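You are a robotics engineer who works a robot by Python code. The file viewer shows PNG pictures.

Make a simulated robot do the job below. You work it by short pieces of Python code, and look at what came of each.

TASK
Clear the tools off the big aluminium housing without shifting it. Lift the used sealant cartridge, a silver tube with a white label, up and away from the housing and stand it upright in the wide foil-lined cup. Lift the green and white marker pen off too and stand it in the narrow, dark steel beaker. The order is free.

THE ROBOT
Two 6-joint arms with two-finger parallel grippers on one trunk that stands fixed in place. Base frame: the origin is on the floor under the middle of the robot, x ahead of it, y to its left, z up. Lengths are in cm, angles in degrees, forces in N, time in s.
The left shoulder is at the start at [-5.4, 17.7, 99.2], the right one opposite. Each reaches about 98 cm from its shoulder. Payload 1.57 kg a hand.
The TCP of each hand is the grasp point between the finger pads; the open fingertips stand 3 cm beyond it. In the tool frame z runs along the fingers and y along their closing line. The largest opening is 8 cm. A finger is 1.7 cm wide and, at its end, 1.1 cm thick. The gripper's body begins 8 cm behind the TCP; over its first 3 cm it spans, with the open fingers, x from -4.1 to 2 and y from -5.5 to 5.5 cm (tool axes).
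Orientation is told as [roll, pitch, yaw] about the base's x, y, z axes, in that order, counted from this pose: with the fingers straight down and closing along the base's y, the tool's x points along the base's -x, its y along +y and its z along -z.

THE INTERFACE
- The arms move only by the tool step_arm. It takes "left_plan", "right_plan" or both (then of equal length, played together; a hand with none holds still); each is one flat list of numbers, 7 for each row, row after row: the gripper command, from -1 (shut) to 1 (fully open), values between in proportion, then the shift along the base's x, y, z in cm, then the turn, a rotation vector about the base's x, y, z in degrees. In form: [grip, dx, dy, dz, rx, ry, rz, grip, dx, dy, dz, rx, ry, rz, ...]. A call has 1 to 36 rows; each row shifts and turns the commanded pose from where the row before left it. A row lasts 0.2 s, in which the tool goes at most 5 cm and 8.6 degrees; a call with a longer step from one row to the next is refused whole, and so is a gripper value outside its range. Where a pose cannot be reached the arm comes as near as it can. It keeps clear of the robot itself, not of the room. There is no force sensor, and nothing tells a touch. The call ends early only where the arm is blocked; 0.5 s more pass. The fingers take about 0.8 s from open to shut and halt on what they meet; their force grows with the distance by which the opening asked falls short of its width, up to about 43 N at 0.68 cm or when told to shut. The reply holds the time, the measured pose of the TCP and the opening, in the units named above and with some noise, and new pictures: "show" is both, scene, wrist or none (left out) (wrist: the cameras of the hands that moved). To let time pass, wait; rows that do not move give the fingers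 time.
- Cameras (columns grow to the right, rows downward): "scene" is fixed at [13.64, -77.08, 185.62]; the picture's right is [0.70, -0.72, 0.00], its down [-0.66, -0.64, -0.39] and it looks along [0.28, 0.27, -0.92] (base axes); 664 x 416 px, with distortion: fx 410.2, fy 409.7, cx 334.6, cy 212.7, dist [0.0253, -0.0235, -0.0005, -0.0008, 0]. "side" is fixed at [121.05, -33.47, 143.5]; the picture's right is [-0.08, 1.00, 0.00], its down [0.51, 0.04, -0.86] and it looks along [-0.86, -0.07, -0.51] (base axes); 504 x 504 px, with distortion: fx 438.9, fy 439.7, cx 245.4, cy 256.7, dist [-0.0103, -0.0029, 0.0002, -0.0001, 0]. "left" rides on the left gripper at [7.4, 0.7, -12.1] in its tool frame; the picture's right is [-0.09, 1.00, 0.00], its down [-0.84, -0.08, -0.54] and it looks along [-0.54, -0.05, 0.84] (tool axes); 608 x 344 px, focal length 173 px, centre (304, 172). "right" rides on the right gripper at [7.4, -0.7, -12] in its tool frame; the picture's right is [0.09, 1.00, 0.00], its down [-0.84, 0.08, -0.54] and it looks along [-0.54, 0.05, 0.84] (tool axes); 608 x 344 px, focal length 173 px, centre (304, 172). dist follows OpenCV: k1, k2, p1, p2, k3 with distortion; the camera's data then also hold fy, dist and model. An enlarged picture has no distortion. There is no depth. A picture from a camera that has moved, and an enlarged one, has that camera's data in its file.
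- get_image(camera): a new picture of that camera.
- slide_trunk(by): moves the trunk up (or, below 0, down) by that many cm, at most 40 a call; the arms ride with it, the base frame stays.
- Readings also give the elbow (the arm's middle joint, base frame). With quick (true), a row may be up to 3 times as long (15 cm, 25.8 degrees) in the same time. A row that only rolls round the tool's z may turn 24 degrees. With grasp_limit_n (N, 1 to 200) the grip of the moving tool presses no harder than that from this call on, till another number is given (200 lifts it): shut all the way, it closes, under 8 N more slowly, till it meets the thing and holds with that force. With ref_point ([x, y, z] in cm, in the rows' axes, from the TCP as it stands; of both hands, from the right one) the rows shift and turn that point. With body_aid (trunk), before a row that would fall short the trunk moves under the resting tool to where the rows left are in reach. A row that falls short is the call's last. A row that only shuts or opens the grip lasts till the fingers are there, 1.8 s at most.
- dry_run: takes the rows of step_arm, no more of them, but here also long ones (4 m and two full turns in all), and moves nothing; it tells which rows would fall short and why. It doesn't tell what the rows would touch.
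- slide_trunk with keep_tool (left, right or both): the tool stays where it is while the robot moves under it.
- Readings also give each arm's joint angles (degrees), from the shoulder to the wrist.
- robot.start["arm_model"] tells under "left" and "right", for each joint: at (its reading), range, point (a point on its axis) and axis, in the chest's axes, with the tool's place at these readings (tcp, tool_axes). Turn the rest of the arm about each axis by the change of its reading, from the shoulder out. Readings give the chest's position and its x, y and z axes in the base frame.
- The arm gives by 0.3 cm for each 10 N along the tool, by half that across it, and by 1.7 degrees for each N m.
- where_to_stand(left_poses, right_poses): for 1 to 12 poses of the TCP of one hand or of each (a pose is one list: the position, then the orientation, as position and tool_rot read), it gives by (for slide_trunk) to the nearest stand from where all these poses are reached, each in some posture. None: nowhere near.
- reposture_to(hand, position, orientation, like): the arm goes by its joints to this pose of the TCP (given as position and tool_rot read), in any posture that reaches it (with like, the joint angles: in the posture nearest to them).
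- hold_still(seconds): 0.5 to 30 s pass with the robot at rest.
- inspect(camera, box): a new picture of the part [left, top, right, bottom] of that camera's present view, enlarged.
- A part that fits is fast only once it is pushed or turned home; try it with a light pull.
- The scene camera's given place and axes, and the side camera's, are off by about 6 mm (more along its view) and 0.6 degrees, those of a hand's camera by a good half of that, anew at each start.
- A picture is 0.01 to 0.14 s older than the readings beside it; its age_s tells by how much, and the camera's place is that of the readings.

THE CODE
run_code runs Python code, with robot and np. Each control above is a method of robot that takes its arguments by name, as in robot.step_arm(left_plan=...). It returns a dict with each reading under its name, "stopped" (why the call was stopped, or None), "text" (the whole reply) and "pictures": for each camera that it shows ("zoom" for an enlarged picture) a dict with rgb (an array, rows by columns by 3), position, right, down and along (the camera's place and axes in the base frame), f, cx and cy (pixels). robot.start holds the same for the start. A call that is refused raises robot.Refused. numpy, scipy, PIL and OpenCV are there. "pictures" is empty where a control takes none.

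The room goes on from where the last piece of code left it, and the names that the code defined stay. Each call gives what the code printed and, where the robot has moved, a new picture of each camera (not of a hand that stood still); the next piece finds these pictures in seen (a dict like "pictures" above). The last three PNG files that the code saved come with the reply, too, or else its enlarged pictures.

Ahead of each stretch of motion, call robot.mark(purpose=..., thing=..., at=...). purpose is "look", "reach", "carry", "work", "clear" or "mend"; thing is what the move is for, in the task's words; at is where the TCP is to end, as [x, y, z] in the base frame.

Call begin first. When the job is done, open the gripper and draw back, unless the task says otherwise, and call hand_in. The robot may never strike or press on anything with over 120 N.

Request:
begin()

```text
The code runs in /workdir/runs/start0.
t: 0.0
left_position: [41.29, -3.01, 112.61]
left_tool_rot: [-0.1, 0.0, 0.1]
left_finger_gap: 7.98
left_joint angles: [-26.6, 9.0, 0.0, 75.8, -3.7, 82.7, 26.8]
left_elbow: [4.14, 15.38, 131.8]
right_position: [37.71, -45.95, 111.06]
right_tool_rot: [0.0, 0.1, 0.0]
right_finger_gap: 8.02
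right_joint angles: [36.7, 10.4, 0.0, 79.6, 4.9, 83.5, -37.0]
right_elbow: [4.43, -21.34, 132.05]
trunk travel left (down, up): [-27.5, 5.3]
chest position: [-8.47, 0.07, 99.71]
chest axes: [[0.9899, 0.0002, -0.1418], [-0.0002, 1.0, 0.0], [0.1418, 0.0, 0.9899]]
at 0 s; pictures: scene, right, left, side
```

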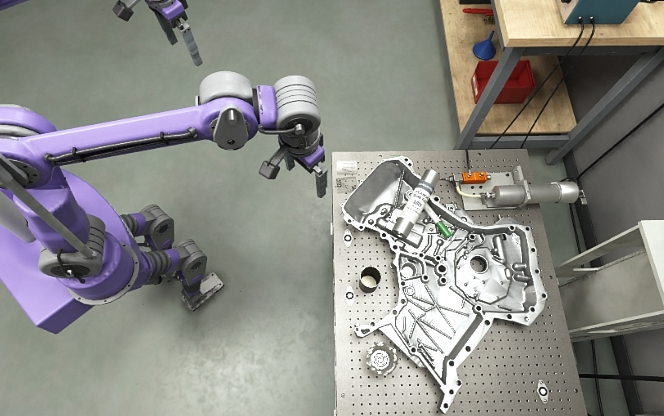

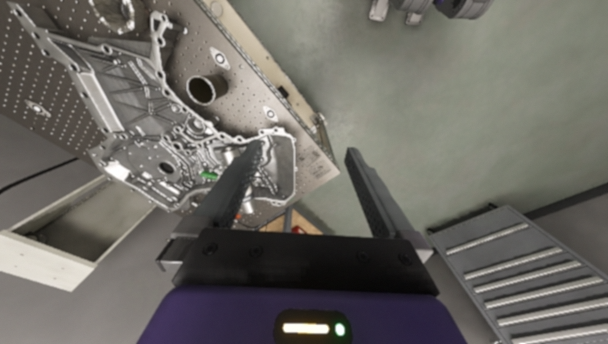

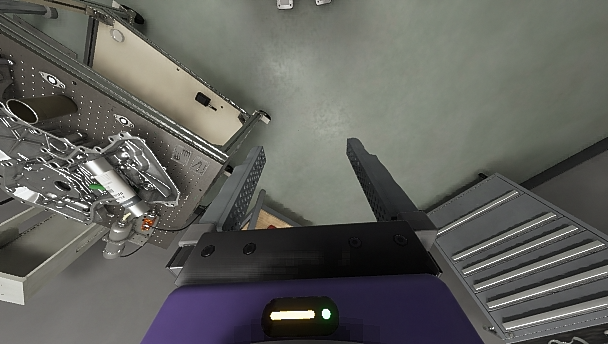

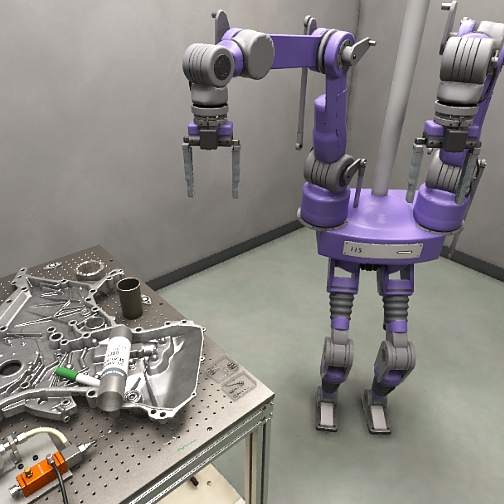

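```python
from PIL import Image
import json
print(robot.start.keys())
for k,v in robot.start['pictures'].items():
    print(k,{a:(b if a!='rgb' else b.shape) for a,b in v.items()})
print(robot.start['arm_model'])
Z={}
def zoom(cam,box,name):
    r=robot.inspect(camera=cam,box=box)
    p=r['pictures']['zoom']
    Z[name]=p
    Image.fromarray(p['rgb']).save(name+'.png')
    print(name,{a:(b if a!='rgb' else b.shape) for a,b in p.items()})
    return p
zoom('scene',[320,140,600,416],'s0')
zoom('scene',[370,155,480,265],'s1')
zoom('side',[0,240,280,504],'d0')
```

```text
dict_keys(['stopped', 'text', 't', 'left_position', 'left_tool_rot', 'left_finger_gap', 'left_joint angles', 'left_elbow', 'right_position', 'right_tool_rot', 'right_finger_gap', 'right_joint angles', 'right_elbow', 'trunk travel left (down, up)', 'chest position', 'chest axes', 'pictures', 'arm_model'])
scene {'position': array([ 13.64, -77.08, 185.62]), 'right': array([ 0.6984, -0.7157,  0.    ]), 'down': array([-0.6603, -0.6444, -0.3856]), 'along': array([ 0.276 ,  0.2693, -0.9227]), 'f': 410.2, 'cx': 334.6, 'cy': 212.7, 'fy': 409.7, 'dist': array([ 0.0253, -0.0235, -0.0005, -0.0008,  0.    ]), 'model': 'radial', 'age_s': 0.086, 'rgb': (416, 664, 3)}
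right {'position': array([ 30.49, -46.73, 122.96]), 'right': array([-9.110e-02,  9.958e-01,  2.000e-04]), 'down': array([0.8373, 0.0764, 0.5414]), 'along': array([ 0.5391,  0.0496, -0.8408]), 'f': 173.0, 'cx': 304.0, 'cy': 172.0, 'age_s': 0.085, 'rgb': (344, 608, 3)}
left {'position': array([ 33.91,  -2.28, 124.62]), 'right': array([9.210e-02, 9.958e-01, 5.000e-04]), 'down': array([ 0.8364, -0.0776,  0.5426]), 'along': array([ 0.5403, -0.0496, -0.84  ]), 'f': 173.0, 'cx': 304.0, 'cy': 172.0, 'age_s': 0.069, 'rgb': (344, 608, 3)}
side {'position': array([121.05, -33.47, 143.5 ]), 'right': array([-0.0806,  0.9967,  0.    ]), 'down': array([ 0.5113,  0.0413, -0.8584]), 'along': array([-0.8556, -0.0692, -0.513 ]), 'f': 438.9, 'cx': 245.4, 'cy': 256.7, 'fy': 439.7, 'dist': array([-0.0103, -0.0029,  0.0002, -0.0001,  0.    ]), 'model': 'radial', 'age_s': 0.079, 'rgb': (504, 504, 3)}
{'left': {'at': [-26.6, 8.98, 0.0, 75.79, -3.67, 82.71, 26.85], 'range': [[-129.0, 129.0], [-52.0, 84.0], [0.0, 0.0], [28.0, 167.0], [-164.0, 164.0], [-115.0, 115.0], [-172.0, 172.0]], 'point': [[3.0, 17.66, -16.19], [3.0, 17.66, 0.0], [4.44, 16.94, 10.17], [7.79, 15.26, 33.9], [35.25, 1.51, 41.68], [44.19, -2.97, 41.68], [45.11, -2.97, 35.24]], 'axis': [[0.0, 0.0, 1.0], [0.0, 0.0, 0.0], [0.0, 0.0, 0.0], [0.0, 0.0, 0.0], [-0.8942, 0.4478, 0.0], [0.4468, 0.8923, 0.0641], [-0.1419, 0.0, 0.9899]], 'slides': [False, False, False, False, False, False, False], 'tcp': [47.31, -2.97, 19.9], 'tool_axes': [[-0.9899, -0.0002, -0.1419], [-0.0002, 1.0, 0.0], [0.1419, 0.0, -0.9899]]}, 'right': {'at': [36.73, 10.41, 0.0, 79.58, 4.9, 83.47, -37.02], 'range': [[-129.0, 129.0], [-52.0, 84.0], [0.0, 0.0], [28.0, 167.0], [-164.0, 164.0], [-115.0, 115.0], [-172.0, 172.0]], 'point': [[3.0, -17.66, -16.19], [3.0, -17.66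, 0.0], [4.49, -18.77, 10.13], [7.97, -21.36, 33.76], [32.94, -40.0, 39.49], [40.96, -45.98, 39.49], [41.88, -45.98, 33.05]], 'axis': [[0.0, 0.0, -1.0], [0.0, 0.0, 0.0], [0.0, 0.0, 0.0], [0.0, 0.0, 0.0], [0.8015, -0.5981, 0.0], [0.5959, 0.7985, 0.0854], [0.1418, 0.0, -0.9899]], 'slides': [False, False, False, False, False, False, False], 'tcp': [44.08, -45.98, 17.71], 'tool_axes': [[-0.9899, -0.0002, -0.1418], [-0.0002, 1.0, 0.0], [0.1418, 0.0, -0.9899]]}}
s0 {'position': array([ 13.64, -77.08, 185.62]), 'right': array([ 0.6984, -0.7157,  0.    ]), 'down': array([-0.6603, -0.6444, -0.3856]), 'along': array([ 0.276 ,  0.2693, -0.9227]), 'f': 618.0, 'cx': 152.8, 'cy': 109.5, 'age_s': 0.086, 'rgb': (415, 664, 3)}
s1 {'position': array([ 13.64, -77.08, 185.62]), 'right': array([ 0.6984, -0.7157,  0.    ]), 'down': array([-0.6603, -0.6444, -0.3856]), 'along': array([ 0.276 ,  0.2693, -0.9227]), 'f': 1546.5, 'cx': -8.4, 'cy': 217.5, 'age_s': 0.086, 'rgb': (415, 664, 3)}
d0 {'position': array([121.05, -33.47, 143.5 ]), 'right': array([-0.0806,  0.9967,  0.    ]), 'down': array([ 0.5113,  0.0413, -0.8584]), 'along': array([-0.8556, -0.0692, -0.513 ]), 'f': 784.7, 'cx': 441.8, 'cy': 44.6, 'age_s': 0.079, 'rgb': (504, 504, 3)}
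at 0 s; pictures: s0.png, s1.png, d0.png
```

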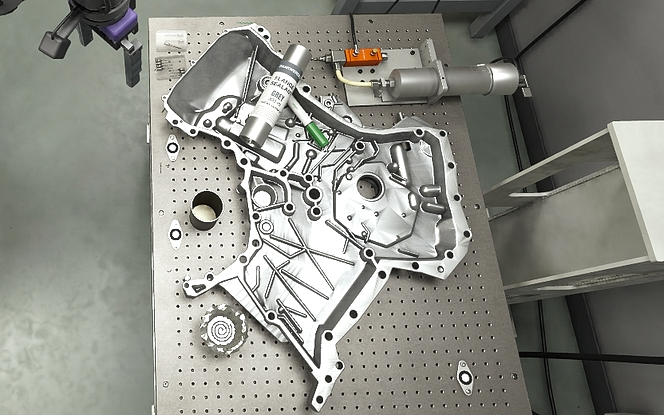

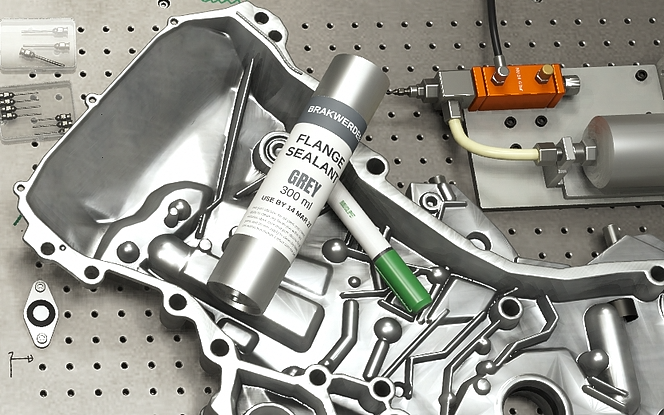

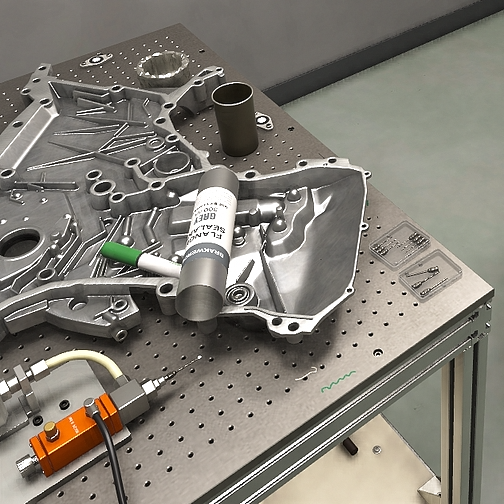

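```python
zoom('side',[45,315,150,420],'d1')
zoom('scene',[385,160,465,250],'s2')
zoom('side',[65,250,165,350],'d2')
```

```text
d1 {'position': array([121.05, -33.47, 143.5 ]), 'right': array([-0.0806,  0.9967,  0.    ]), 'down': array([ 0.5113,  0.0413, -0.8584]), 'along': array([-0.8556, -0.0692, -0.513 ]), 'f': 2094.2, 'cx': 959.5, 'cy': -277.3, 'age_s': 0.079, 'rgb': (504, 504, 3)}
s2 {'position': array([ 13.64, -77.08, 185.62]), 'right': array([ 0.6984, -0.7157,  0.    ]), 'down': array([-0.6603, -0.6444, -0.3856]), 'along': array([ 0.276 ,  0.2693, -0.9227]), 'f': 1889.4, 'cx': -84.1, 'cy': 242.9, 'age_s': 0.086, 'rgb': (415, 664, 3)}
d2 {'position': array([121.05, -33.47, 143.5 ]), 'right': array([-0.0806,  0.9967,  0.    ]), 'down': array([ 0.5113,  0.0413, -0.8584]), 'along': array([-0.8556, -0.0692, -0.513 ]), 'f': 2205.2, 'cx': 908.1, 'cy': 34.3, 'age_s': 0.079, 'rgb': (504, 504, 3)}
at 0 s; pictures: d1.png, s2.png, d2.png
```

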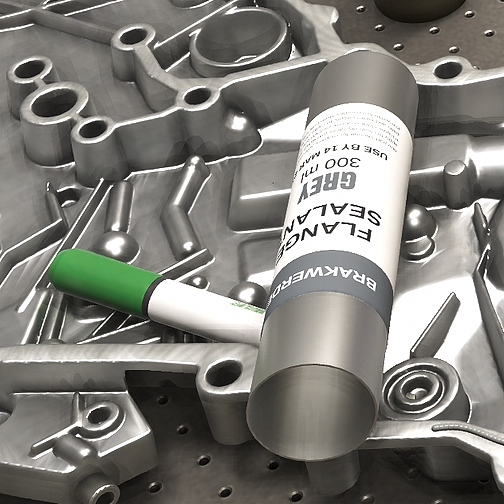

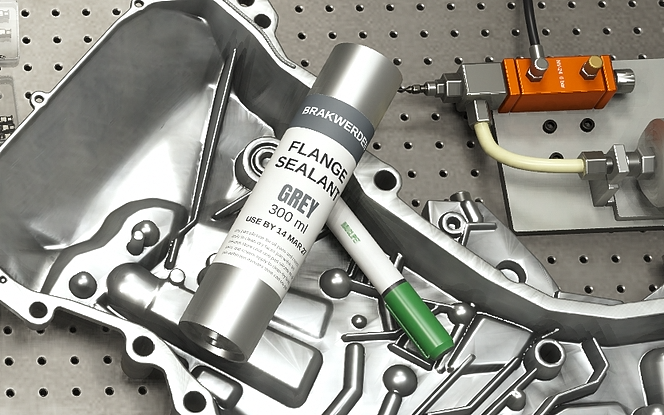

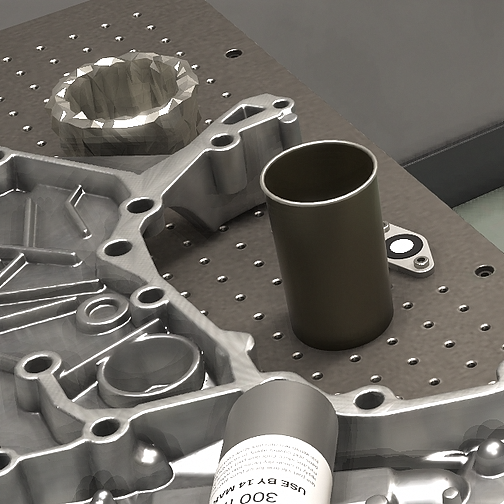

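```python
zoom('scene',[335,255,425,385],'s3')
zoom('right',[130,0,330,230],'r0')
zoom('left',[0,80,200,260],'l0')
```

```text
s3 {'position': array([ 13.64, -77.08, 185.62]), 'right': array([ 0.6984, -0.7157,  0.    ]), 'down': array([-0.6603, -0.6444, -0.3856]), 'along': array([ 0.276 ,  0.2693, -0.9227]), 'f': 1313.1, 'cx': 186.6, 'cy': -135.5, 'age_s': 0.086, 'rgb': (415, 664, 3)}
r0 {'position': array([ 30.49, -46.73, 122.96]), 'right': array([-9.110e-02,  9.958e-01,  2.000e-04]), 'down': array([0.8373, 0.0764, 0.5414]), 'along': array([ 0.5391,  0.0496, -0.8408]), 'f': 258.7, 'cx': 414.7, 'cy': 257.3, 'age_s': 0.085, 'rgb': (344, 608, 3)}
l0 {'position': array([ 33.91,  -2.28, 124.62]), 'right': array([9.210e-02, 9.958e-01, 5.000e-04]), 'down': array([ 0.8364, -0.0776,  0.5426]), 'along': array([ 0.5403, -0.0496, -0.84  ]), 'f': 330.6, 'cx': 581.0, 'cy': 175.8, 'age_s': 0.069, 'rgb': (344, 608, 3)}
at 0 s; pictures: s3.png, r0.png, l0.png
```

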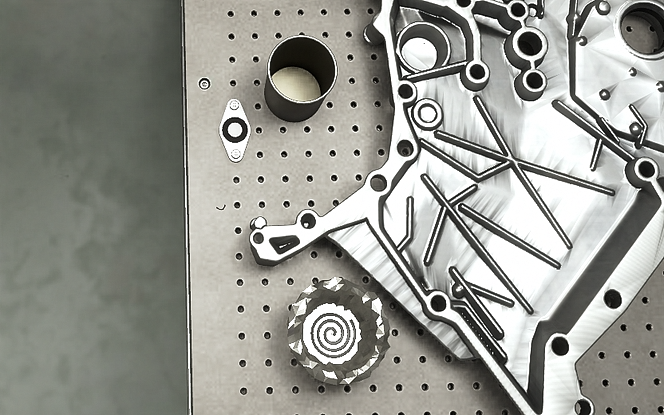

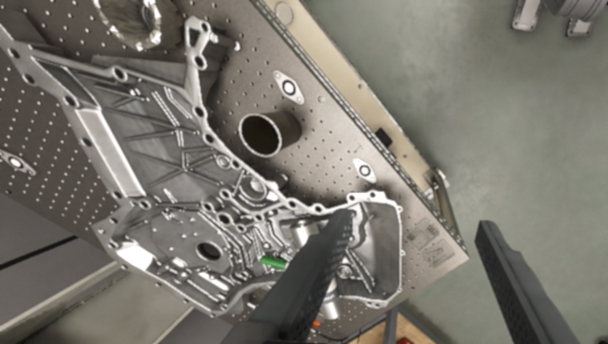

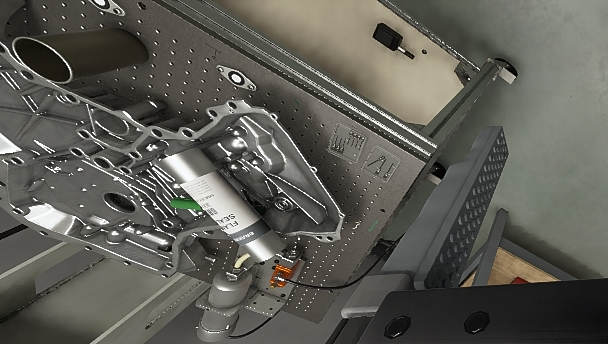

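```python
def ray(p,u,v):
    d=p['right']*(u-p['cx'])/p['f']+p['down']*(v-p['cy'])/p.get('fy',p['f'])+p['along']
    return np.array(p['position'],float),d/np.linalg.norm(d)
def tri(*obs):
    A=np.zeros((3,3));b=np.zeros(3);R=[]
    for n,u,v in obs:
        o,d=ray(Z[n] if isinstance(n,str) else n,u,v);M=np.eye(3)-np.outer(d,d);A+=M;b+=M@o;R.append((o,M))
    x=np.linalg.solve(A,b)
    return x.round(2),[round(float(np.linalg.norm(M@(x-o))),2) for o,M in R]
def onz(n,u,v,z):
    o,d=ray(Z[n] if isinstance(n,str) else n,u,v);return (o+d*(z-o[2])/d[2]).round(2)
def proj(n,X):
    p=Z[n] if isinstance(n,str) else n
    d=np.array(X)-p['position'];z=d@p['along']
    return np.array([p['cx']+p['f']*(d@p['right'])/z,p['cy']+p.get('fy',p['f'])*(d@p['down'])/z]).T
print('beaker rim',tri(('s3',301,69),('d2',319,172)),tri(('s3',301,69),('d2',319,172),('r0',260,134),('l0',42,59)))
print('cup rim',tri(('s3',338,330),('d2',125,88)))
print('pen tip',tri(('s2',441,352),('d1',54,268)))
print('hole',tri(('s2',386,180),('d1',222,373)))
print('hole2',tri(('s3',404,90),('d2',149,295)))
print('hole3',tri(('s3',377,183),('d2',141,206)))
print('cart open end',tri(('s2',368,62),('d1',312,412)))
print('table corner',tri(('s0',146,18),('d0',491,290)))
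zoom('scene',[385,205,425,245],'s4')
zoom('scene',[355,335,405,385],'s5')
zoom('left',[40,130,130,230],'l1')
```

```text
beaker rim (array([ 37.93, -67.  ,  85.04]), [0.89, 0.89]) (array([ 37.62, -67.  ,  84.5 ]), [0.89, 1.05, 0.34, 0.41])
cup rim (array([ 26.01, -81.87,  81.35]), [0.76, 0.76])
pen tip (array([ 62.12, -74.25,  80.68]), [0.97, 0.97])
hole (array([ 67.86, -64.94,  81.79]), [0.81, 0.81])
hole2 (array([ 43.34, -73.69,  81.51]), [0.92, 0.92])
hole3 (array([ 36.3 , -76.91,  81.31]), [0.86, 0.86])
cart open end (array([ 71.74, -59.61,  84.63]), [0.83, 0.83])
table corner (array([ 60.09, -31.59,  76.4 ]), [1.47, 1.47])
s4 {'position': array([ 13.64, -77.08, 185.62]), 'right': array([ 0.6984, -0.7157,  0.    ]), 'down': array([-0.6603, -0.6444, -0.3856]), 'along': array([ 0.276 ,  0.2693, -0.9227]), 'f': 4252.2, 'cx': -397.5, 'cy': 79.4, 'age_s': 0.086, 'rgb': (415, 664, 3)}
s5 {'position': array([ 13.64, -77.08, 185.62]), 'right': array([ 0.6984, -0.7157,  0.    ]), 'down': array([-0.6603, -0.6444, -0.3856]), 'along': array([ 0.276 ,  0.2693, -0.9227]), 'f': 3422.6, 'cx': -46.4, 'cy': -1019.9, 'age_s': 0.086, 'rgb': (415, 664, 3)}
l1 {'position': array([ 33.91,  -2.28, 124.62]), 'right': array([9.210e-02, 9.958e-01, 5.000e-04]), 'down': array([ 0.8364, -0.0776,  0.5426]), 'along': array([ 0.5403, -0.0496, -0.84  ]), 'f': 595.1, 'cx': 1045.8, 'cy': 144.5, 'age_s': 0.069, 'rgb': (344, 608, 3)}
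at 0 s; pictures: s4.png, s5.png, l1.png
```

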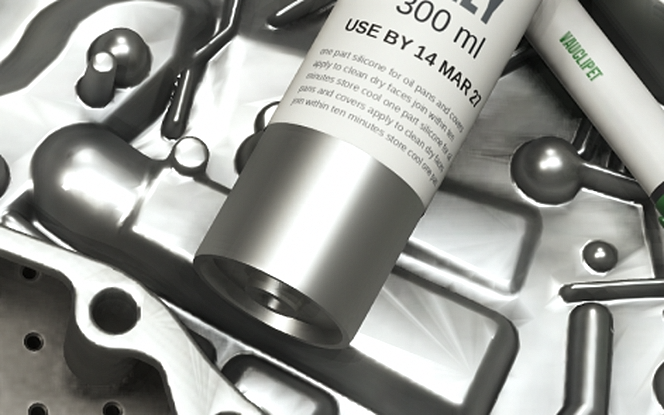

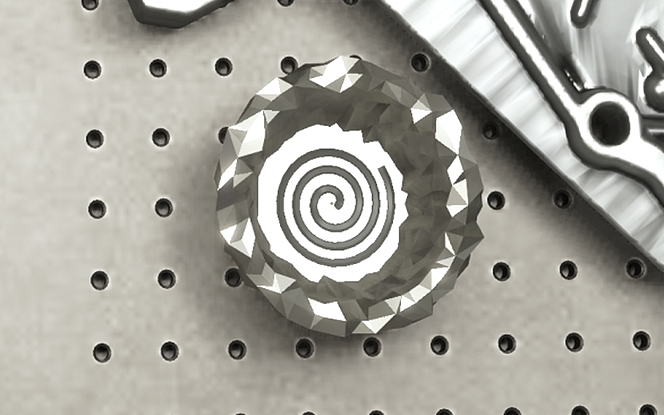

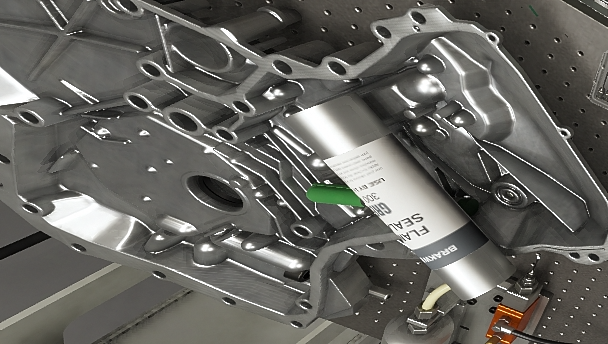

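```python
zoom('scene',[280,140,345,205],'sf')
zoom('side',[170,125,260,215],'df')
zoom('side',[395,125,485,215],'df2')
```

```text
sf {'position': array([ 13.64, -77.08, 185.62]), 'right': array([ 0.6984, -0.7157,  0.    ]), 'down': array([-0.6603, -0.6444, -0.3856]), 'along': array([ 0.276 ,  0.2693, -0.9227]), 'f': 2616.3, 'cx': 472.6, 'cy': 463.8, 'age_s': 0.086, 'rgb': (415, 664, 3)}
df {'position': array([121.05, -33.47, 143.5 ]), 'right': array([-0.0806,  0.9967,  0.    ]), 'down': array([ 0.5113,  0.0413, -0.8584]), 'along': array([-0.8556, -0.0692, -0.513 ]), 'f': 2455.5, 'cx': 422.1, 'cy': 736.6, 'age_s': 0.079, 'rgb': (504, 504, 3)}
df2 {'position': array([121.05, -33.47, 143.5 ]), 'right': array([-0.0806,  0.9967,  0.    ]), 'down': array([ 0.5113,  0.0413, -0.8584]), 'along': array([-0.8556, -0.0692, -0.513 ]), 'f': 2433.0, 'cx': -830.7, 'cy': 733.8, 'age_s': 0.079, 'rgb': (504, 504, 3)}
at 0 s; pictures: sf.png, df.png, df2.png
```

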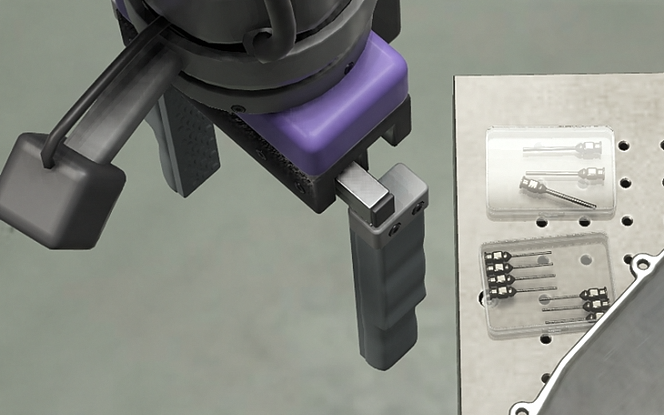

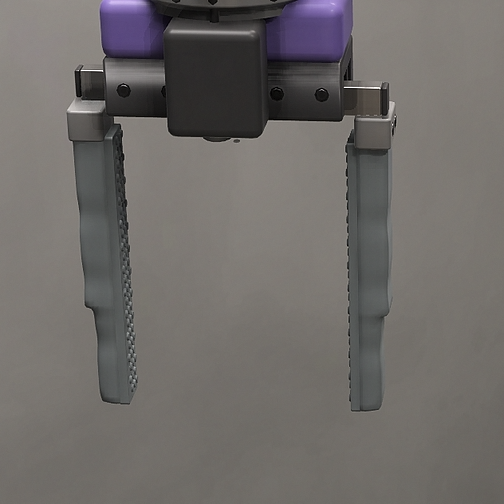

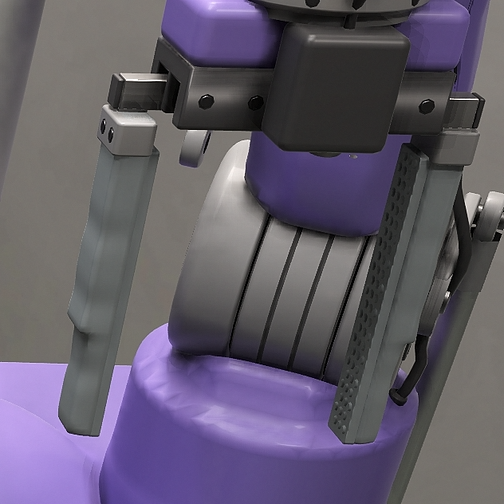

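```python
zoom('scene',[325,145,455,275],'sA')
zoom('side',[130,310,280,460],'dA')
zoom('left',[80,100,230,250],'lA')
```

```text
sA {'position': array([ 13.64, -77.08, 185.62]), 'right': array([ 0.6984, -0.7157,  0.    ]), 'down': array([-0.6603, -0.6444, -0.3856]), 'along': array([ 0.276 ,  0.2693, -0.9227]), 'f': 1308.1, 'cx': 155.4, 'cy': 216.0, 'age_s': 0.086, 'rgb': (415, 664, 3)}
dA {'position': array([121.05, -33.47, 143.5 ]), 'right': array([-0.0806,  0.9967,  0.    ]), 'down': array([ 0.5113,  0.0413, -0.8584]), 'along': array([-0.8556, -0.0692, -0.513 ]), 'f': 1471.4, 'cx': 387.7, 'cy': -178.4, 'age_s': 0.079, 'rgb': (504, 504, 3)}
lA {'position': array([ 33.91,  -2.28, 124.62]), 'right': array([9.210e-02, 9.958e-01, 5.000e-04]), 'down': array([ 0.8364, -0.0776,  0.5426]), 'along': array([ 0.5403, -0.0496, -0.84  ]), 'f': 396.7, 'cx': 645.7, 'cy': 165.1, 'age_s': 0.069, 'rgb': (344, 608, 3)}
at 0 s; pictures: sA.png, dA.png, lA.png
```

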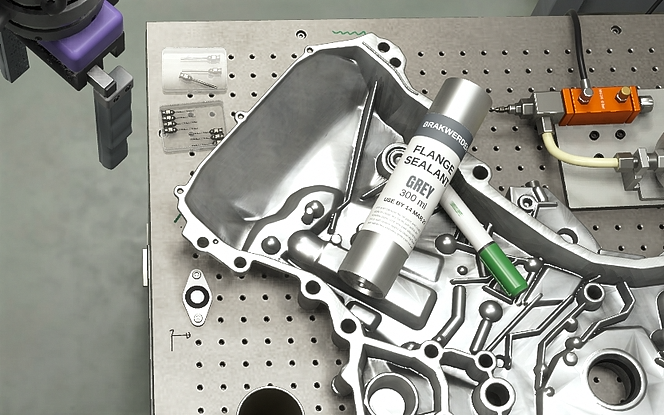

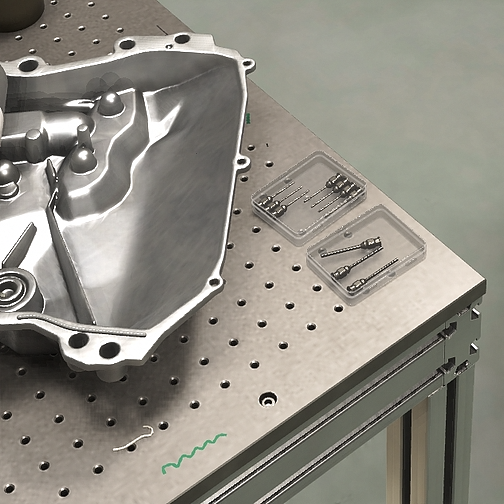

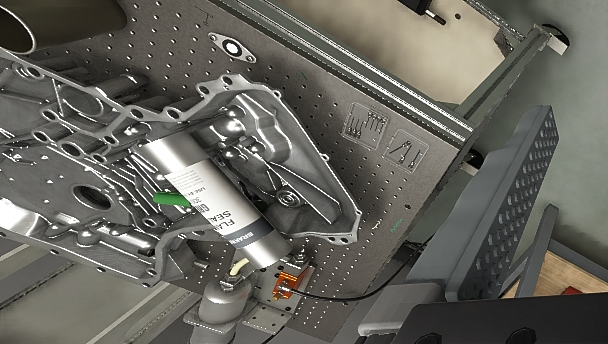

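```python
from scipy.optimize import least_squares
from scipy.spatial.transform import Rotation as Rot
camof=lambda n:{'s':'scene','d':'side','l':'left0','r':'right0'}[n[0]] if n not in CAMOF else CAMOF[n]
CAMOF={}
feat={
'corner':[('sA',146,16),('dA',487,279),('lA',473,131),('r0',468,258)],
'screw':[('sA',301,34),('dA',268,400)],
'A':[('sA',308,51),('dA',214,282),('lA',358,211)],
'B':[('sA',241,116),('dA',242,162),('lA',326,157)],
'C':[('sA',181,191),('dA',248,64),('lA',277,94)],
'D':[('sA',203,242),('dA',182,39),('lA',227,80)],
'E':[('sA',240,263),('dA',128,44),('lA',204,90)],
'F':[('sA',313,287),('dA',30,66),('lA',142,129),('d2',369,399)],
'G':[('sA',384,47),('dA',110,350)],
'H':[('s2',386,180),('d1',222,373)],
'h2':[('s3',404,90),('d2',149,295)],
'h3':[('s3',377,183),('d2',141,206)],
'h4':[('s3',404,148),('d2',118,247)],
'h5':[('s3',307,219),('d2',224,141),('r0',192,49)],
'fid1':[('sA',197,297),('lA',232,47),('r0',365,170)],
'fid2':[('s3',235,130),('d2',402,246),('r0',289,88)],
'scr2':[('s3',204,84),('d2',485,271)],
'beak':[('s3',301,69),('d2',319,172),('r0',260,134),('l0',42,59)],
}
anch=[('df',131,404,[38.56,-49.95,108.06]),('df',351,410,[38.56,-41.95,108.06]),
('df2',98,436,[42.14,-7.0,109.61]),('df2',344,443,[42.14,0.98,109.61]),
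('sf',184,198,[36.86,-41.95,108.06]),('sf',219,166,[38.56,-41.95,108.06]),('sf',362,358,[36.86,-49.95,108.06])]
for a in anch: print(a[0],a[1:3],proj(a[0],a[3]).round(0))
def corr(p,c):
    R=Rot.from_rotvec(np.radians(c[3:])).as_matrix();q=dict(p)
    q['position']=p['position']+c[:3]
    for k in('right','down','along'):q[k]=R@p[k]
    return q
def BA(cams,sig):
    names=list(feat)
    x0=np.concatenate([np.zeros(6*len(cams))]+[tri(*feat[k])[0] for k in names])
    def res(x,verbose=False):
        C={c:x[6*i:6*i+6] for i,c in enumerate(cams)};P=x[6*len(cams):].reshape(-1,3);r=[]
        for c in cams:r+=list(C[c]/sig[c])
        for k,X in zip(names,P):
            for n,u,v in feat[k]:
                e=(proj(corr(Z[n],C[camof(n)]),X)-[u,v])/1.2;r+=list(e)
                if verbose and np.abs(e).max()>1.5:print(k,n,e.round(1))
        for n,u,v,X in anch:
            e=(proj(corr(Z[n],C[camof(n)]),X)-[u,v])/4;r+=list(e)
            if verbose:print('anch',n,e.round(1))
        return np.array(r)
    s=least_squares(res,x0,loss='soft_l1');res(s.x,True)
    C={c:s.x[6*i:6*i+6] for i,c in enumerate(cams)};P=dict(zip(names,s.x[6*len(cams):].reshape(-1,3)))
    return C,P
sig={'scene':np.array([.45,.45,.6,.4,.4,.4]),'side':np.array([.6,.45,.45,.4,.4,.4]),'left0':np.array([.25]*6),'right0':np.array([.25]*6)}
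C,P=BA(list(sig),sig)
for c in C:print(c,C[c].round(2))
for k in P:print(k,P[k].round(2))
```

```text
df (131, 404) [155. 397.]
df (351, 410) [373. 404.]
df2 (98, 436) [128. 436.]
df2 (344, 443) [369. 444.]
sf (184, 198) [206. 223.]
sf (219, 166) [242. 190.]
sf (362, 358) [374. 375.]
corner sA [-0.2  5.2]
corner lA [-9.9 14.8]
corner r0 [2.  0.5]
F dA [-1.6 -0.9]
F lA [ 25.3 -11.8]
h5 r0 [3.5 7.6]
fid2 r0 [-1.2 -1.8]
anch df [ 0.1 -0.6]
anch df [-0.5 -0.5]
anch df2 [0.8 0.2]
anch df2 [-0.8  0.2]
anch sf [0.3 0.4]
anch sf [0.8 0.3]
anch sf [-1.5 -1.5]
scene [ 0.2   0.13 -0.2  -0.57  0.27 -0.39]
side [-0.05  0.32  0.21 -0.05 -0.05 -0.4 ]
left0 [-0.08 -0.25  0.18 -0.22  0.04 -0.22]
right0 [ 0.02 -0.08  0.03  0.05 -0.07  0.15]
corner [ 60.02 -31.8   75.84]
screw [ 69.38 -43.51  75.98]
A [ 65.93 -46.75  81.04]
B [ 56.81 -46.68  81.07]
C [ 47.87 -47.76  81.04]
D [ 45.72 -52.48  81.09]
E [ 46.53 -55.96  81.1 ]
F [ 49.2  -61.89  81.23]
G [ 70.94 -51.32  81.19]
H [ 67.25 -65.49  81.23]
h2 [ 42.71 -74.07  81.2 ]
h3 [ 35.62 -77.2   81.04]
h4 [ 39.14 -76.97  81.15]
h5 [ 29.7  -75.12  81.06]
fid1 [ 43.07 -54.48  76.29]
fid2 [ 31.76 -65.83  76.36]
scr2 [ 32.8  -61.31  75.81]
beak [ 37.36 -67.22  84.7 ]
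at 0 s; pictures: none, as the robot has not moved
```

```python
feat['corner']=[('sf',454,75),('dA',487,279),('r0',468,258)]
feat['F']=[o for o in feat['F'] if o[0]!='lA']
feat['h5']=feat['h5'][:2]
C,P=BA(list(sig),sig)
for c in C:print(c,C[c].round(2))
for k in P:print(k,P[k].round(2))
K=lambda n:corr(Z[n],C[camof(n)])
def tr(*obs): return tri(*[(K(n),u,v) for n,u,v in obs])
from PIL import ImageDraw
def big(n,s=2):
    im=Image.fromarray(Z[n]['rgb']);return im.resize((im.width*s,im.height*s),Image.LANCZOS)
big('s2').save('a.png');big('d1').save('b.png');big('l1').save('c.png')
```

```text
corner r0 [1.8 0.6]
anch df [ 0.1 -1. ]
anch df [-0.5 -0.8]
anch df2 [1.  0.2]
anch df2 [-0.6  0.3]
anch sf [0.2 0.5]
anch sf [0.6 0.3]
anch sf [-1.6 -1.5]
scene [ 0.1   0.09 -0.45 -0.49  0.17 -0.42]
side [-0.09  0.23  0.16  0.04 -0.05 -0.41]
left0 [-0.13 -0.08  0.18 -0.32  0.07 -0.08]
right0 [-0.02  0.02  0.33  0.02 -0.03  0.04]
corner [ 60.12 -31.8   75.97]
screw [ 69.43 -43.45  76.02]
A [ 65.98 -46.7   81.05]
B [ 56.86 -46.63  81.08]
C [ 47.93 -47.71  81.04]
D [ 45.78 -52.42  81.09]
E [ 46.59 -55.91  81.1 ]
F [ 49.21 -61.82  81.15]
G [ 70.98 -51.27  81.2 ]
H [ 67.29 -65.41  81.21]
h2 [ 42.77 -73.99  81.16]
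h3 [ 35.69 -77.11  80.99]
h4 [ 39.2  -76.88  81.1 ]
h5 [ 29.85 -74.98  81.03]
fid1 [ 43.12 -54.43  76.33]
fid2 [ 31.8  -65.76  76.32]
scr2 [ 32.88 -61.23  75.8 ]
beak [ 37.39 -67.18  84.68]
at 0 s; pictures: a.png, b.png, c.png
```

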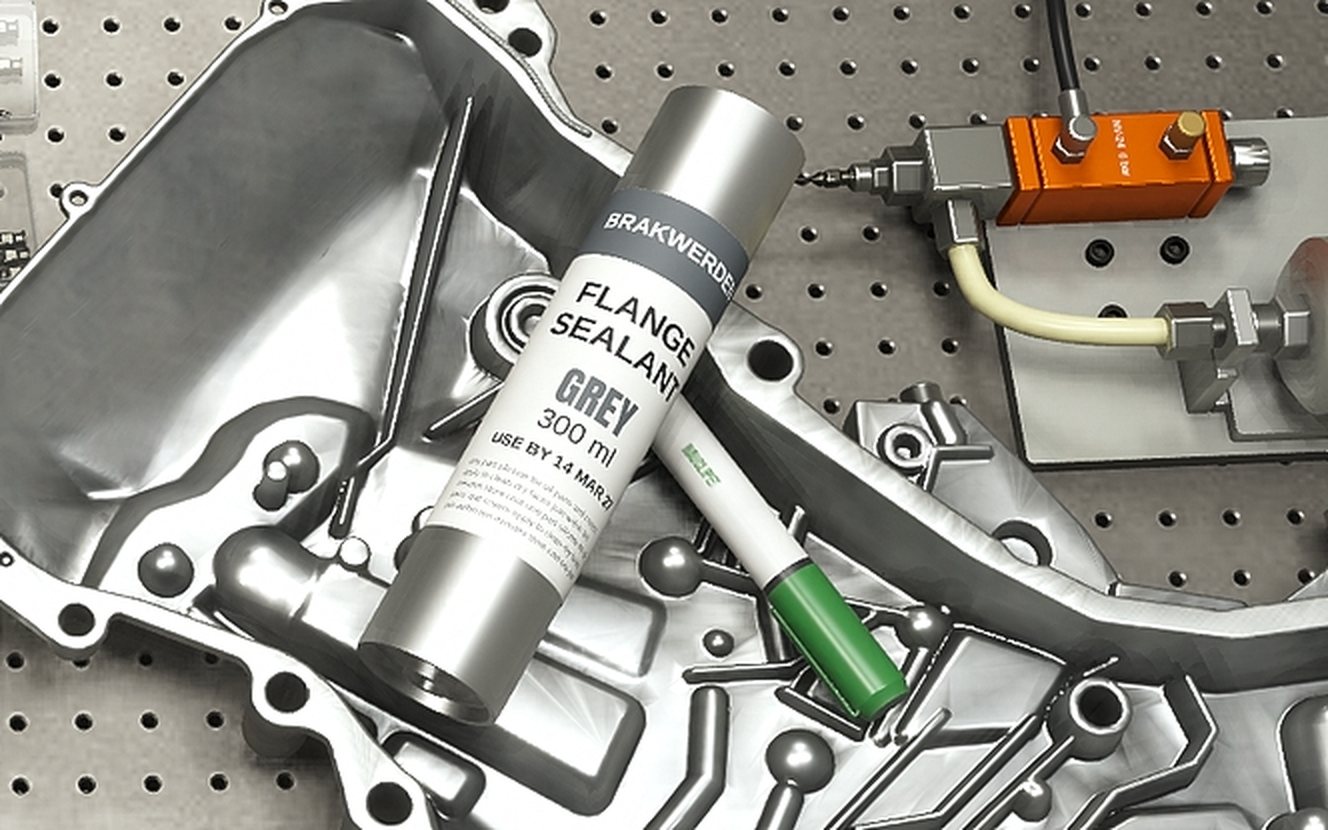

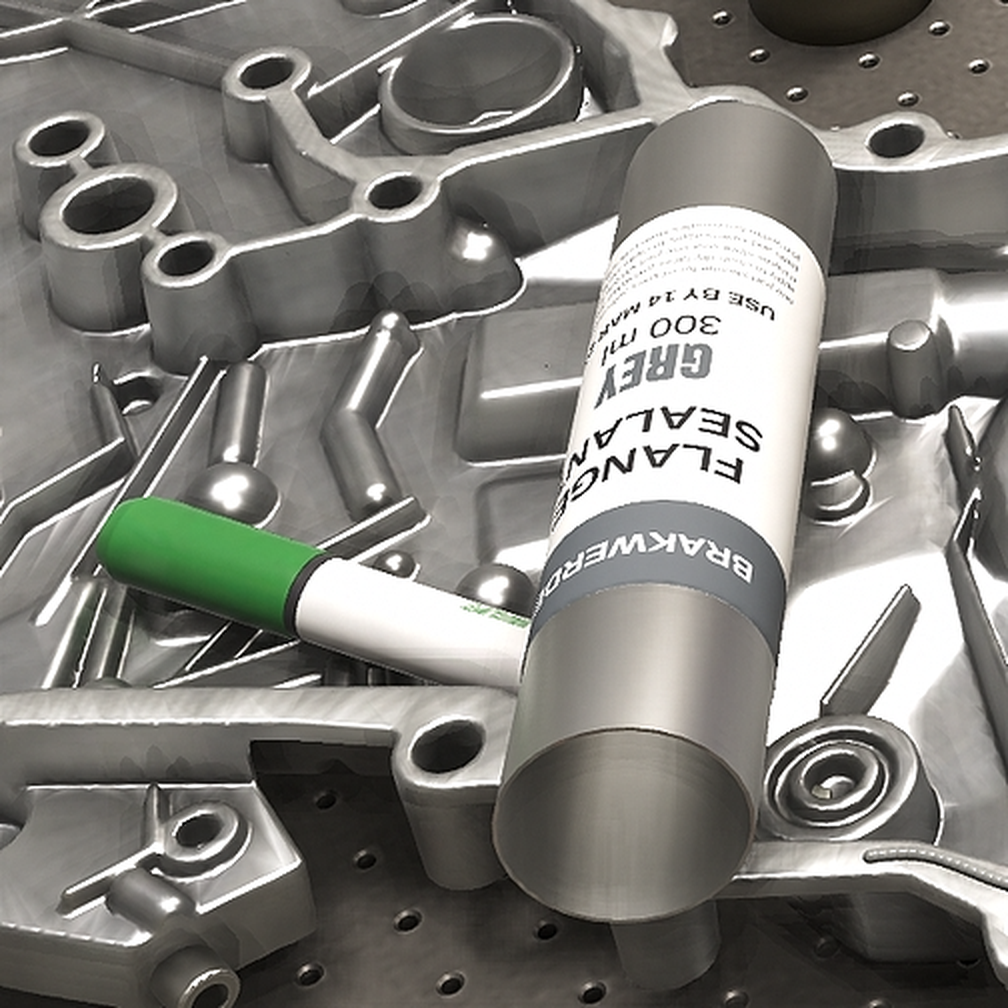

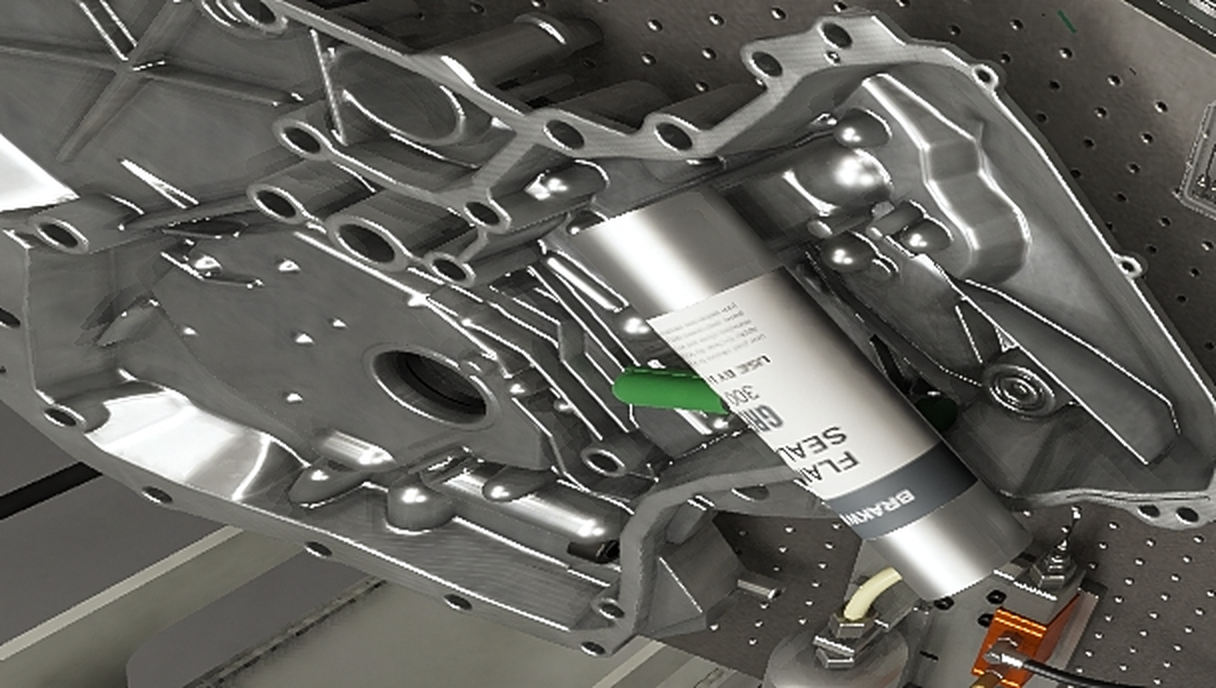

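```python
def linedist(o,d,a,u):
    n=np.cross(d,u);n/=np.linalg.norm(n);return abs((o-a)@n)
def circ_res(o,d,c,u,r):
    u=u/np.linalg.norm(u);e1=np.cross(u,[0.3,0.5,0.1]);e1/=np.linalg.norm(e1);e2=np.cross(u,e1)
    t=np.linspace(0,2*np.pi,3000);X=c+r*(np.outer(np.cos(t),e1)+np.outer(np.sin(t),e2))-o
    return np.linalg.norm(X-np.outer(X@d,d),axis=1).min()
def rays(n,pts,s=1): return [ray(K(n),(u+.5)/s-.5,(v+.5)/s-.5) for u,v in pts]
sil=rays('s2',[(360,645),(420,530),(577,255),(668,98),(497,712),(562,596),(715,322),(804,168)],2)+rays('d1',[(497,800),(532,630),(617,235),(756,840),(783,620),(834,190)],2)+rays('l1',[(573,236),(650,320),(865,542),(925,595),(785,268),(975,482),(1030,540)],2)
top=rays('d1',[(628,729),(628,919),(495,825),(757,830)],2)+rays('s2',[(700,86),(760,108),(800,145)],2)+rays('l1',[(945,598),(1000,570)],2)
bot=rays('s4',[(194,262),(215,254),(349,338),(330,349),(260,332)])+rays('d1',[(740,99),(680,115),(810,125)],2)+rays('l1',[(600,221),(660,197)],2)
def f(x):
    a,b,r=x[:3],x[3:6],x[6];u=(b-a)/np.linalg.norm(b-a)
    return [linedist(o,d,a,u)-r for o,d in sil]+[circ_res(o,d,b,u,r) for o,d in top]+[circ_res(o,d,a,u,r) for o,d in bot]
s=least_squares(f,[51.5,-64,82,71.3,-60,84,2.4],loss='soft_l1',f_scale=.1,diff_step=1e-4);print(s.x.round(2),np.round(s.fun,2))
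cA,cB,cR=s.x[:3],s.x[3:6],s.x[6];cL=np.linalg.norm(cB-cA);cU=(cB-cA)/cL
print(cL,cU,np.degrees(np.arctan2(cU[1],cU[0])),np.degrees(np.arcsin(cU[2])))
# beaker
rim=rays('s3',[(266,68),(337,68),(301,34),(301,103)])+rays('d2',[(261,180),(377,165),(319,141),(319,203)])
s=least_squares(lambda x:[circ_res(o,d,x[:3],np.array([0,0,1.]),x[3]) for o,d in rim],[37.4,-67.2,84.7,2.7],diff_step=1e-4);print('beaker',s.x.round(2),np.round(s.fun,2))
print('beaker bottom', onz(K('d2'),342,349,76),onz(K('s3'),295,122,76))
print('cup',tr(('s5',345,195),('d2',125,88)))
for z in (76,77,80,81): print(z,[onz(K('s5'),u,v,z) for u,v in[(333,204),(215,195),(484,205),(345,55),(345,337)]])
print('pen', tr(('s2',442,351),('d1',53,266)),tr(('s2',393,287),('d1',151,294)), tr(('s2',442,351),('d1',53,266),('l1',308,193)))
```

```text
[ 51.83 -64.68  81.89  71.11 -60.14  83.94   2.22] [-0.06  0.06  0.03 -0.02 -0.02  0.    0.04  0.13  0.01  0.02 -0.02  0.11
  0.08 -0.03 -0.13 -0.    0.11 -0.08 -0.05 -0.19 -0.13  0.06  0.02  0.01
  0.11  0.03  0.04  0.01  0.01  0.01  0.06  0.1   0.11  0.03  0.16  0.02
  0.08  0.06  0.01  0.04]
19.914442626308848 [0.96829236 0.22753566 0.10313789] 13.223819830305077 5.919892806055322
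beaker [ 37.47 -67.14  84.78   2.71] [0.05 0.05 0.02 0.02 0.04 0.05 0.04 0.03]
beaker bottom [ 39.77 -66.54  76.  ] [ 35.79 -68.93  76.  ]
cup (array([ 25.32, -81.98,  81.04]), [0.05, 0.05])
76 [array([ 25.47, -82.18,  76.  ]), array([ 23.2 , -79.45,  76.  ]), array([ 28.6 , -85.47,  76.  ]), array([ 28.94, -79.6 ,  76.  ]), array([ 22.93, -84.9 ,  76.  ])]
77 [array([ 25.36, -82.13,  77.  ]), array([ 23.11, -79.43,  77.  ]), array([ 28.46, -85.39,  77.  ]), array([ 28.8 , -79.57,  77.  ]), array([ 22.84, -84.83,  77.  ])]
80 [array([ 25.04, -81.99,  80.  ]), array([ 22.85, -79.36,  80.  ]), array([ 28.05, -85.16,  80.  ]), array([ 28.38, -79.5 ,  80.  ]), array([ 22.59, -84.61,  80.  ])]
81 [array([ 24.93, -81.94,  81.  ]), array([ 22.76, -79.34,  81.  ]), array([ 27.92, -85.08,  81.  ]), array([ 28.24, -79.48,  81.  ]), array([ 22.5 , -84.54,  81.  ])]
pen (array([ 61.5 , -74.72,  80.31]), [0.17, 0.17]) (array([ 62.67, -70.13,  80.28]), [0.16, 0.16]) (array([ 61.41, -74.78,  80.46]), [0.22, 0.22, 0.21])
at 0 s; pictures: none, as the robot has not moved
```

```python
R0=np.diag([-1.,1,-1])
def Rof(rpy): return Rot.from_euler('xyz',rpy,degrees=True).as_matrix()@R0
def rpyof(R): return Rot.from_matrix(R@R0.T).as_euler('xyz',degrees=True)
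def frame(z,x):
    z=np.array(z,float);z/=np.linalg.norm(z);x=np.array(x,float);x=x-z*(x@z);x/=np.linalg.norm(x);return np.column_stack([x,np.cross(z,x),z])
def pose(p,R): return [float(v) for v in list(p)+list(rpyof(R))]
def az(a,el=0): a=np.radians(a);el=np.radians(el);return np.array([np.cos(a)*np.cos(el),np.sin(a)*np.cos(el),np.sin(el)])
import warnings;warnings.filterwarnings('ignore')
def wts(ps):
    r=robot.where_to_stand(right_poses=ps);return r['text']
for s_ in (10,12,14):
  for tilt in (0,5.9,15):
    R=frame(az(13.2,-90+tilt),-cU)
    g=cA+cU*s_-R[:,2]*1.8
    print('cart',s_,tilt,wts([pose(g,R),pose(g+[0,0,10],R)]))
pU=az(76)
for tilt in (-15,0,15,30):
  for side in (0,15,):
    z=np.array([0,0,-1.])-pU*np.tan(np.radians(tilt))+az(-14)*np.tan(np.radians(side))
    R=frame(z,pU);g=np.array([62.3,-71.6,80.3])-R[:,2]*2.3
    print('pen',tilt,side,wts([pose(g,R),pose(g+[0,0,10],R)]))
R=frame(az(-50),[0,0,-1])
print('cup',wts([pose([24.2,-80.6,88],R),pose([24.2,-80.6,98],R)]))
print('beaker',wts([pose([36,-65.5,88],R),pose([36,-65.5,100],R)]))
```

```text
cart 10 0 by: None
cart 10 5.9 by: None
cart 10 15 by: None
cart 12 0 by: None
cart 12 5.9 by: None
cart 12 15 by: None
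cart 14 0 by: None
cart 14 5.9 by: None
cart 14 15 by: None
pen -15 0 by: None
pen -15 15 by: None
pen 0 0 by: None
pen 0 15 by: None
pen 15 0 by: None
pen 15 15 by: None
pen 30 0 by: None
pen 30 15 by: None
cup by: 0.0
beaker by: 0.0
at 0 s; pictures: scene, side
```

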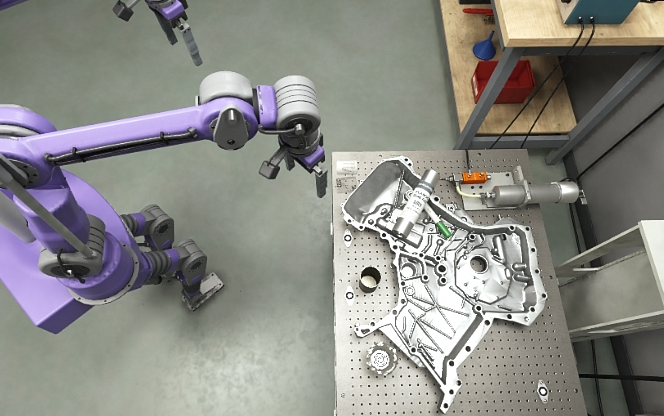

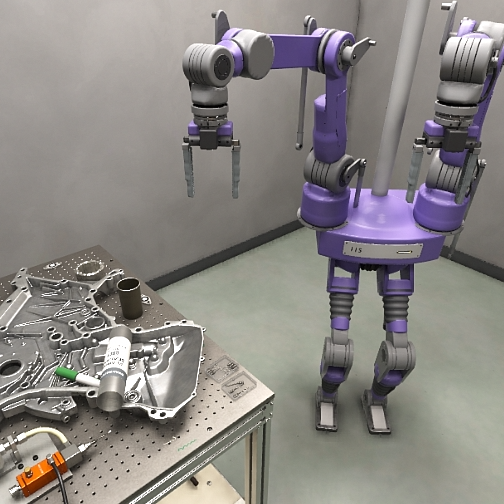

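```python
def w(ps):
    t=robot.where_to_stand(right_poses=ps)['text'];return t.replace('by: ','')
def cartR(tilt,side,cam=-1):
    # tilt: lean toward open end (about closing line, from perpendicular); side: roll about tube axis toward -y
    n=np.cross(cU,[0,0,1.]);n/=np.linalg.norm(n)  # toward -y
    dn=np.cross(cU,n)
    if dn[2]>0:dn=-dn
    z0=dn*np.cos(np.radians(side))+n*np.sin(np.radians(side))
    z=z0*np.cos(np.radians(tilt))+cU*np.sin(np.radians(tilt))
    return frame(z,cam*cU)
for s_ in (8,10,12):
  for side in (0,15,30):
    out=[]
    for tilt in (0,10,20,30,45):
        R=cartR(tilt,side);g=cA+cU*s_-R[:,2]*1.5
        out.append(w([pose(g,R)]))
    print('cart s',s_,'side',side,out)
def penR(tilt,side,cam=1):
    n=az(-14);z0=np.array([0,0,-1.])*np.cos(np.radians(side))+n*np.sin(np.radians(side))
    z=z0*np.cos(np.radians(tilt))-pU*np.sin(np.radians(tilt))
    return frame(z,cam*pU)
for g0 in ([62.3,-71.6,80.3],[63.4,-67.2,80.3]):
  for side in (0,15,30,45):
    out=[]
    for tilt in (0,15,30,45,60):
        R=penR(tilt,side);g=np.array(g0)-R[:,2]*2
        out.append(w([pose(g,R)]))
    print('pen',g0,'side',side,out)
```

```text
cart s 8 side 0 ['None', 'None', 'None', '0.0', '0.0']
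cart s 8 side 15 ['None', '0.0', '0.0', '0.0', '0.0']
cart s 8 side 30 ['0.0', '0.0', '0.0', '0.0', '0.0']
cart s 10 side 0 ['None', 'None', 'None', '0.0', '0.0']
cart s 10 side 15 ['None', '0.0', '0.0', '0.0', '0.0']
cart s 10 side 30 ['0.0', '0.0', '0.0', '0.0', '0.0']
cart s 12 side 0 ['None', 'None', 'None', 'None', '0.0']
cart s 12 side 15 ['None', 'None', '0.0', '0.0', '0.0']
cart s 12 side 30 ['None', '0.0', '0.0', '0.0', '0.0']
pen [62.3, -71.6, 80.3] side 0 ['None', 'None', 'None', 'None', 'None']
pen [62.3, -71.6, 80.3] side 15 ['None', 'None', 'None', 'None', 'None']
pen [62.3, -71.6, 80.3] side 30 ['None', 'None', 'None', 'None', 'None']
pen [62.3, -71.6, 80.3] side 45 ['0.0', '0.0', '0.0', '0.0', 'None']
pen [63.4, -67.2, 80.3] side 0 ['None', 'None', 'None', 'None', 'None']
pen [63.4, -67.2, 80.3] side 15 ['None', 'None', 'None', 'None', 'None']
pen [63.4, -67.2, 80.3] side 30 ['None', '0.0', '0.0', '0.0', 'None']
pen [63.4, -67.2, 80.3] side 45 ['0.0', '0.0', '0.0', '0.0', '0.0']
at 0 s; pictures: scene, side
```

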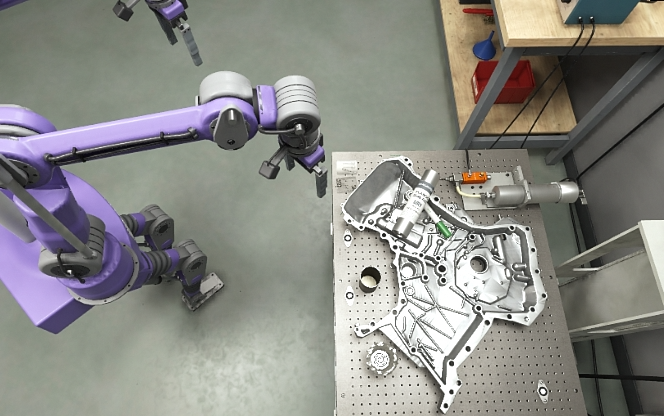

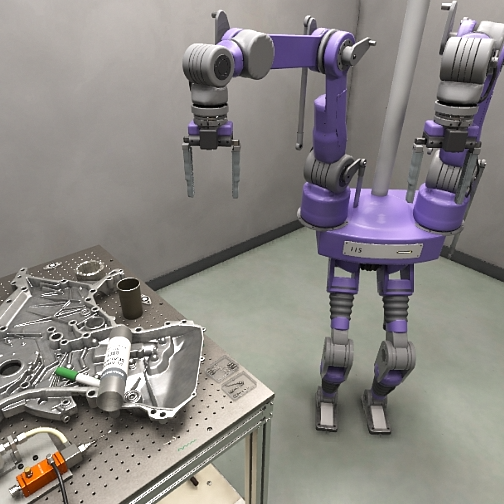

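```python
def maxr(a,z,lo=60,hi=95):
    best=None
    for i in range(8):
        m=(lo+hi)/2
        W=np.array([-5.4,-17.7,z])+az(a)*m
        R=frame(az(a,-50),[0,0,-1]);t=w([pose(W+22*R[:,2],R)])
        if t=='None':hi=m
        else:lo=m;best=t
    return round(lo,1),best
for a in (0,-36):
    for z in (70,80,90,96,100,104,110):
        print(a,z,maxr(a,z))
```

```text
0 70 (70.0, '-20.0')
0 80 (70.5, '-20.0')
0 90 (71.5, '0.0')
0 96 (72.0, '0.0')
0 100 (72.0, '0.0')
0 104 (71.9, '0.0')
0 110 (71.2, '0.0')
-36 70 (70.3, '-20.0')
-36 80 (70.8, '-20.0')
-36 90 (71.5, '0.0')
-36 96 (71.9, '0.0')
-36 100 (72.0, '0.0')
-36 104 (71.9, '0.0')
-36 110 (71.2, '0.0')
at 0 s; pictures: scene, side
```

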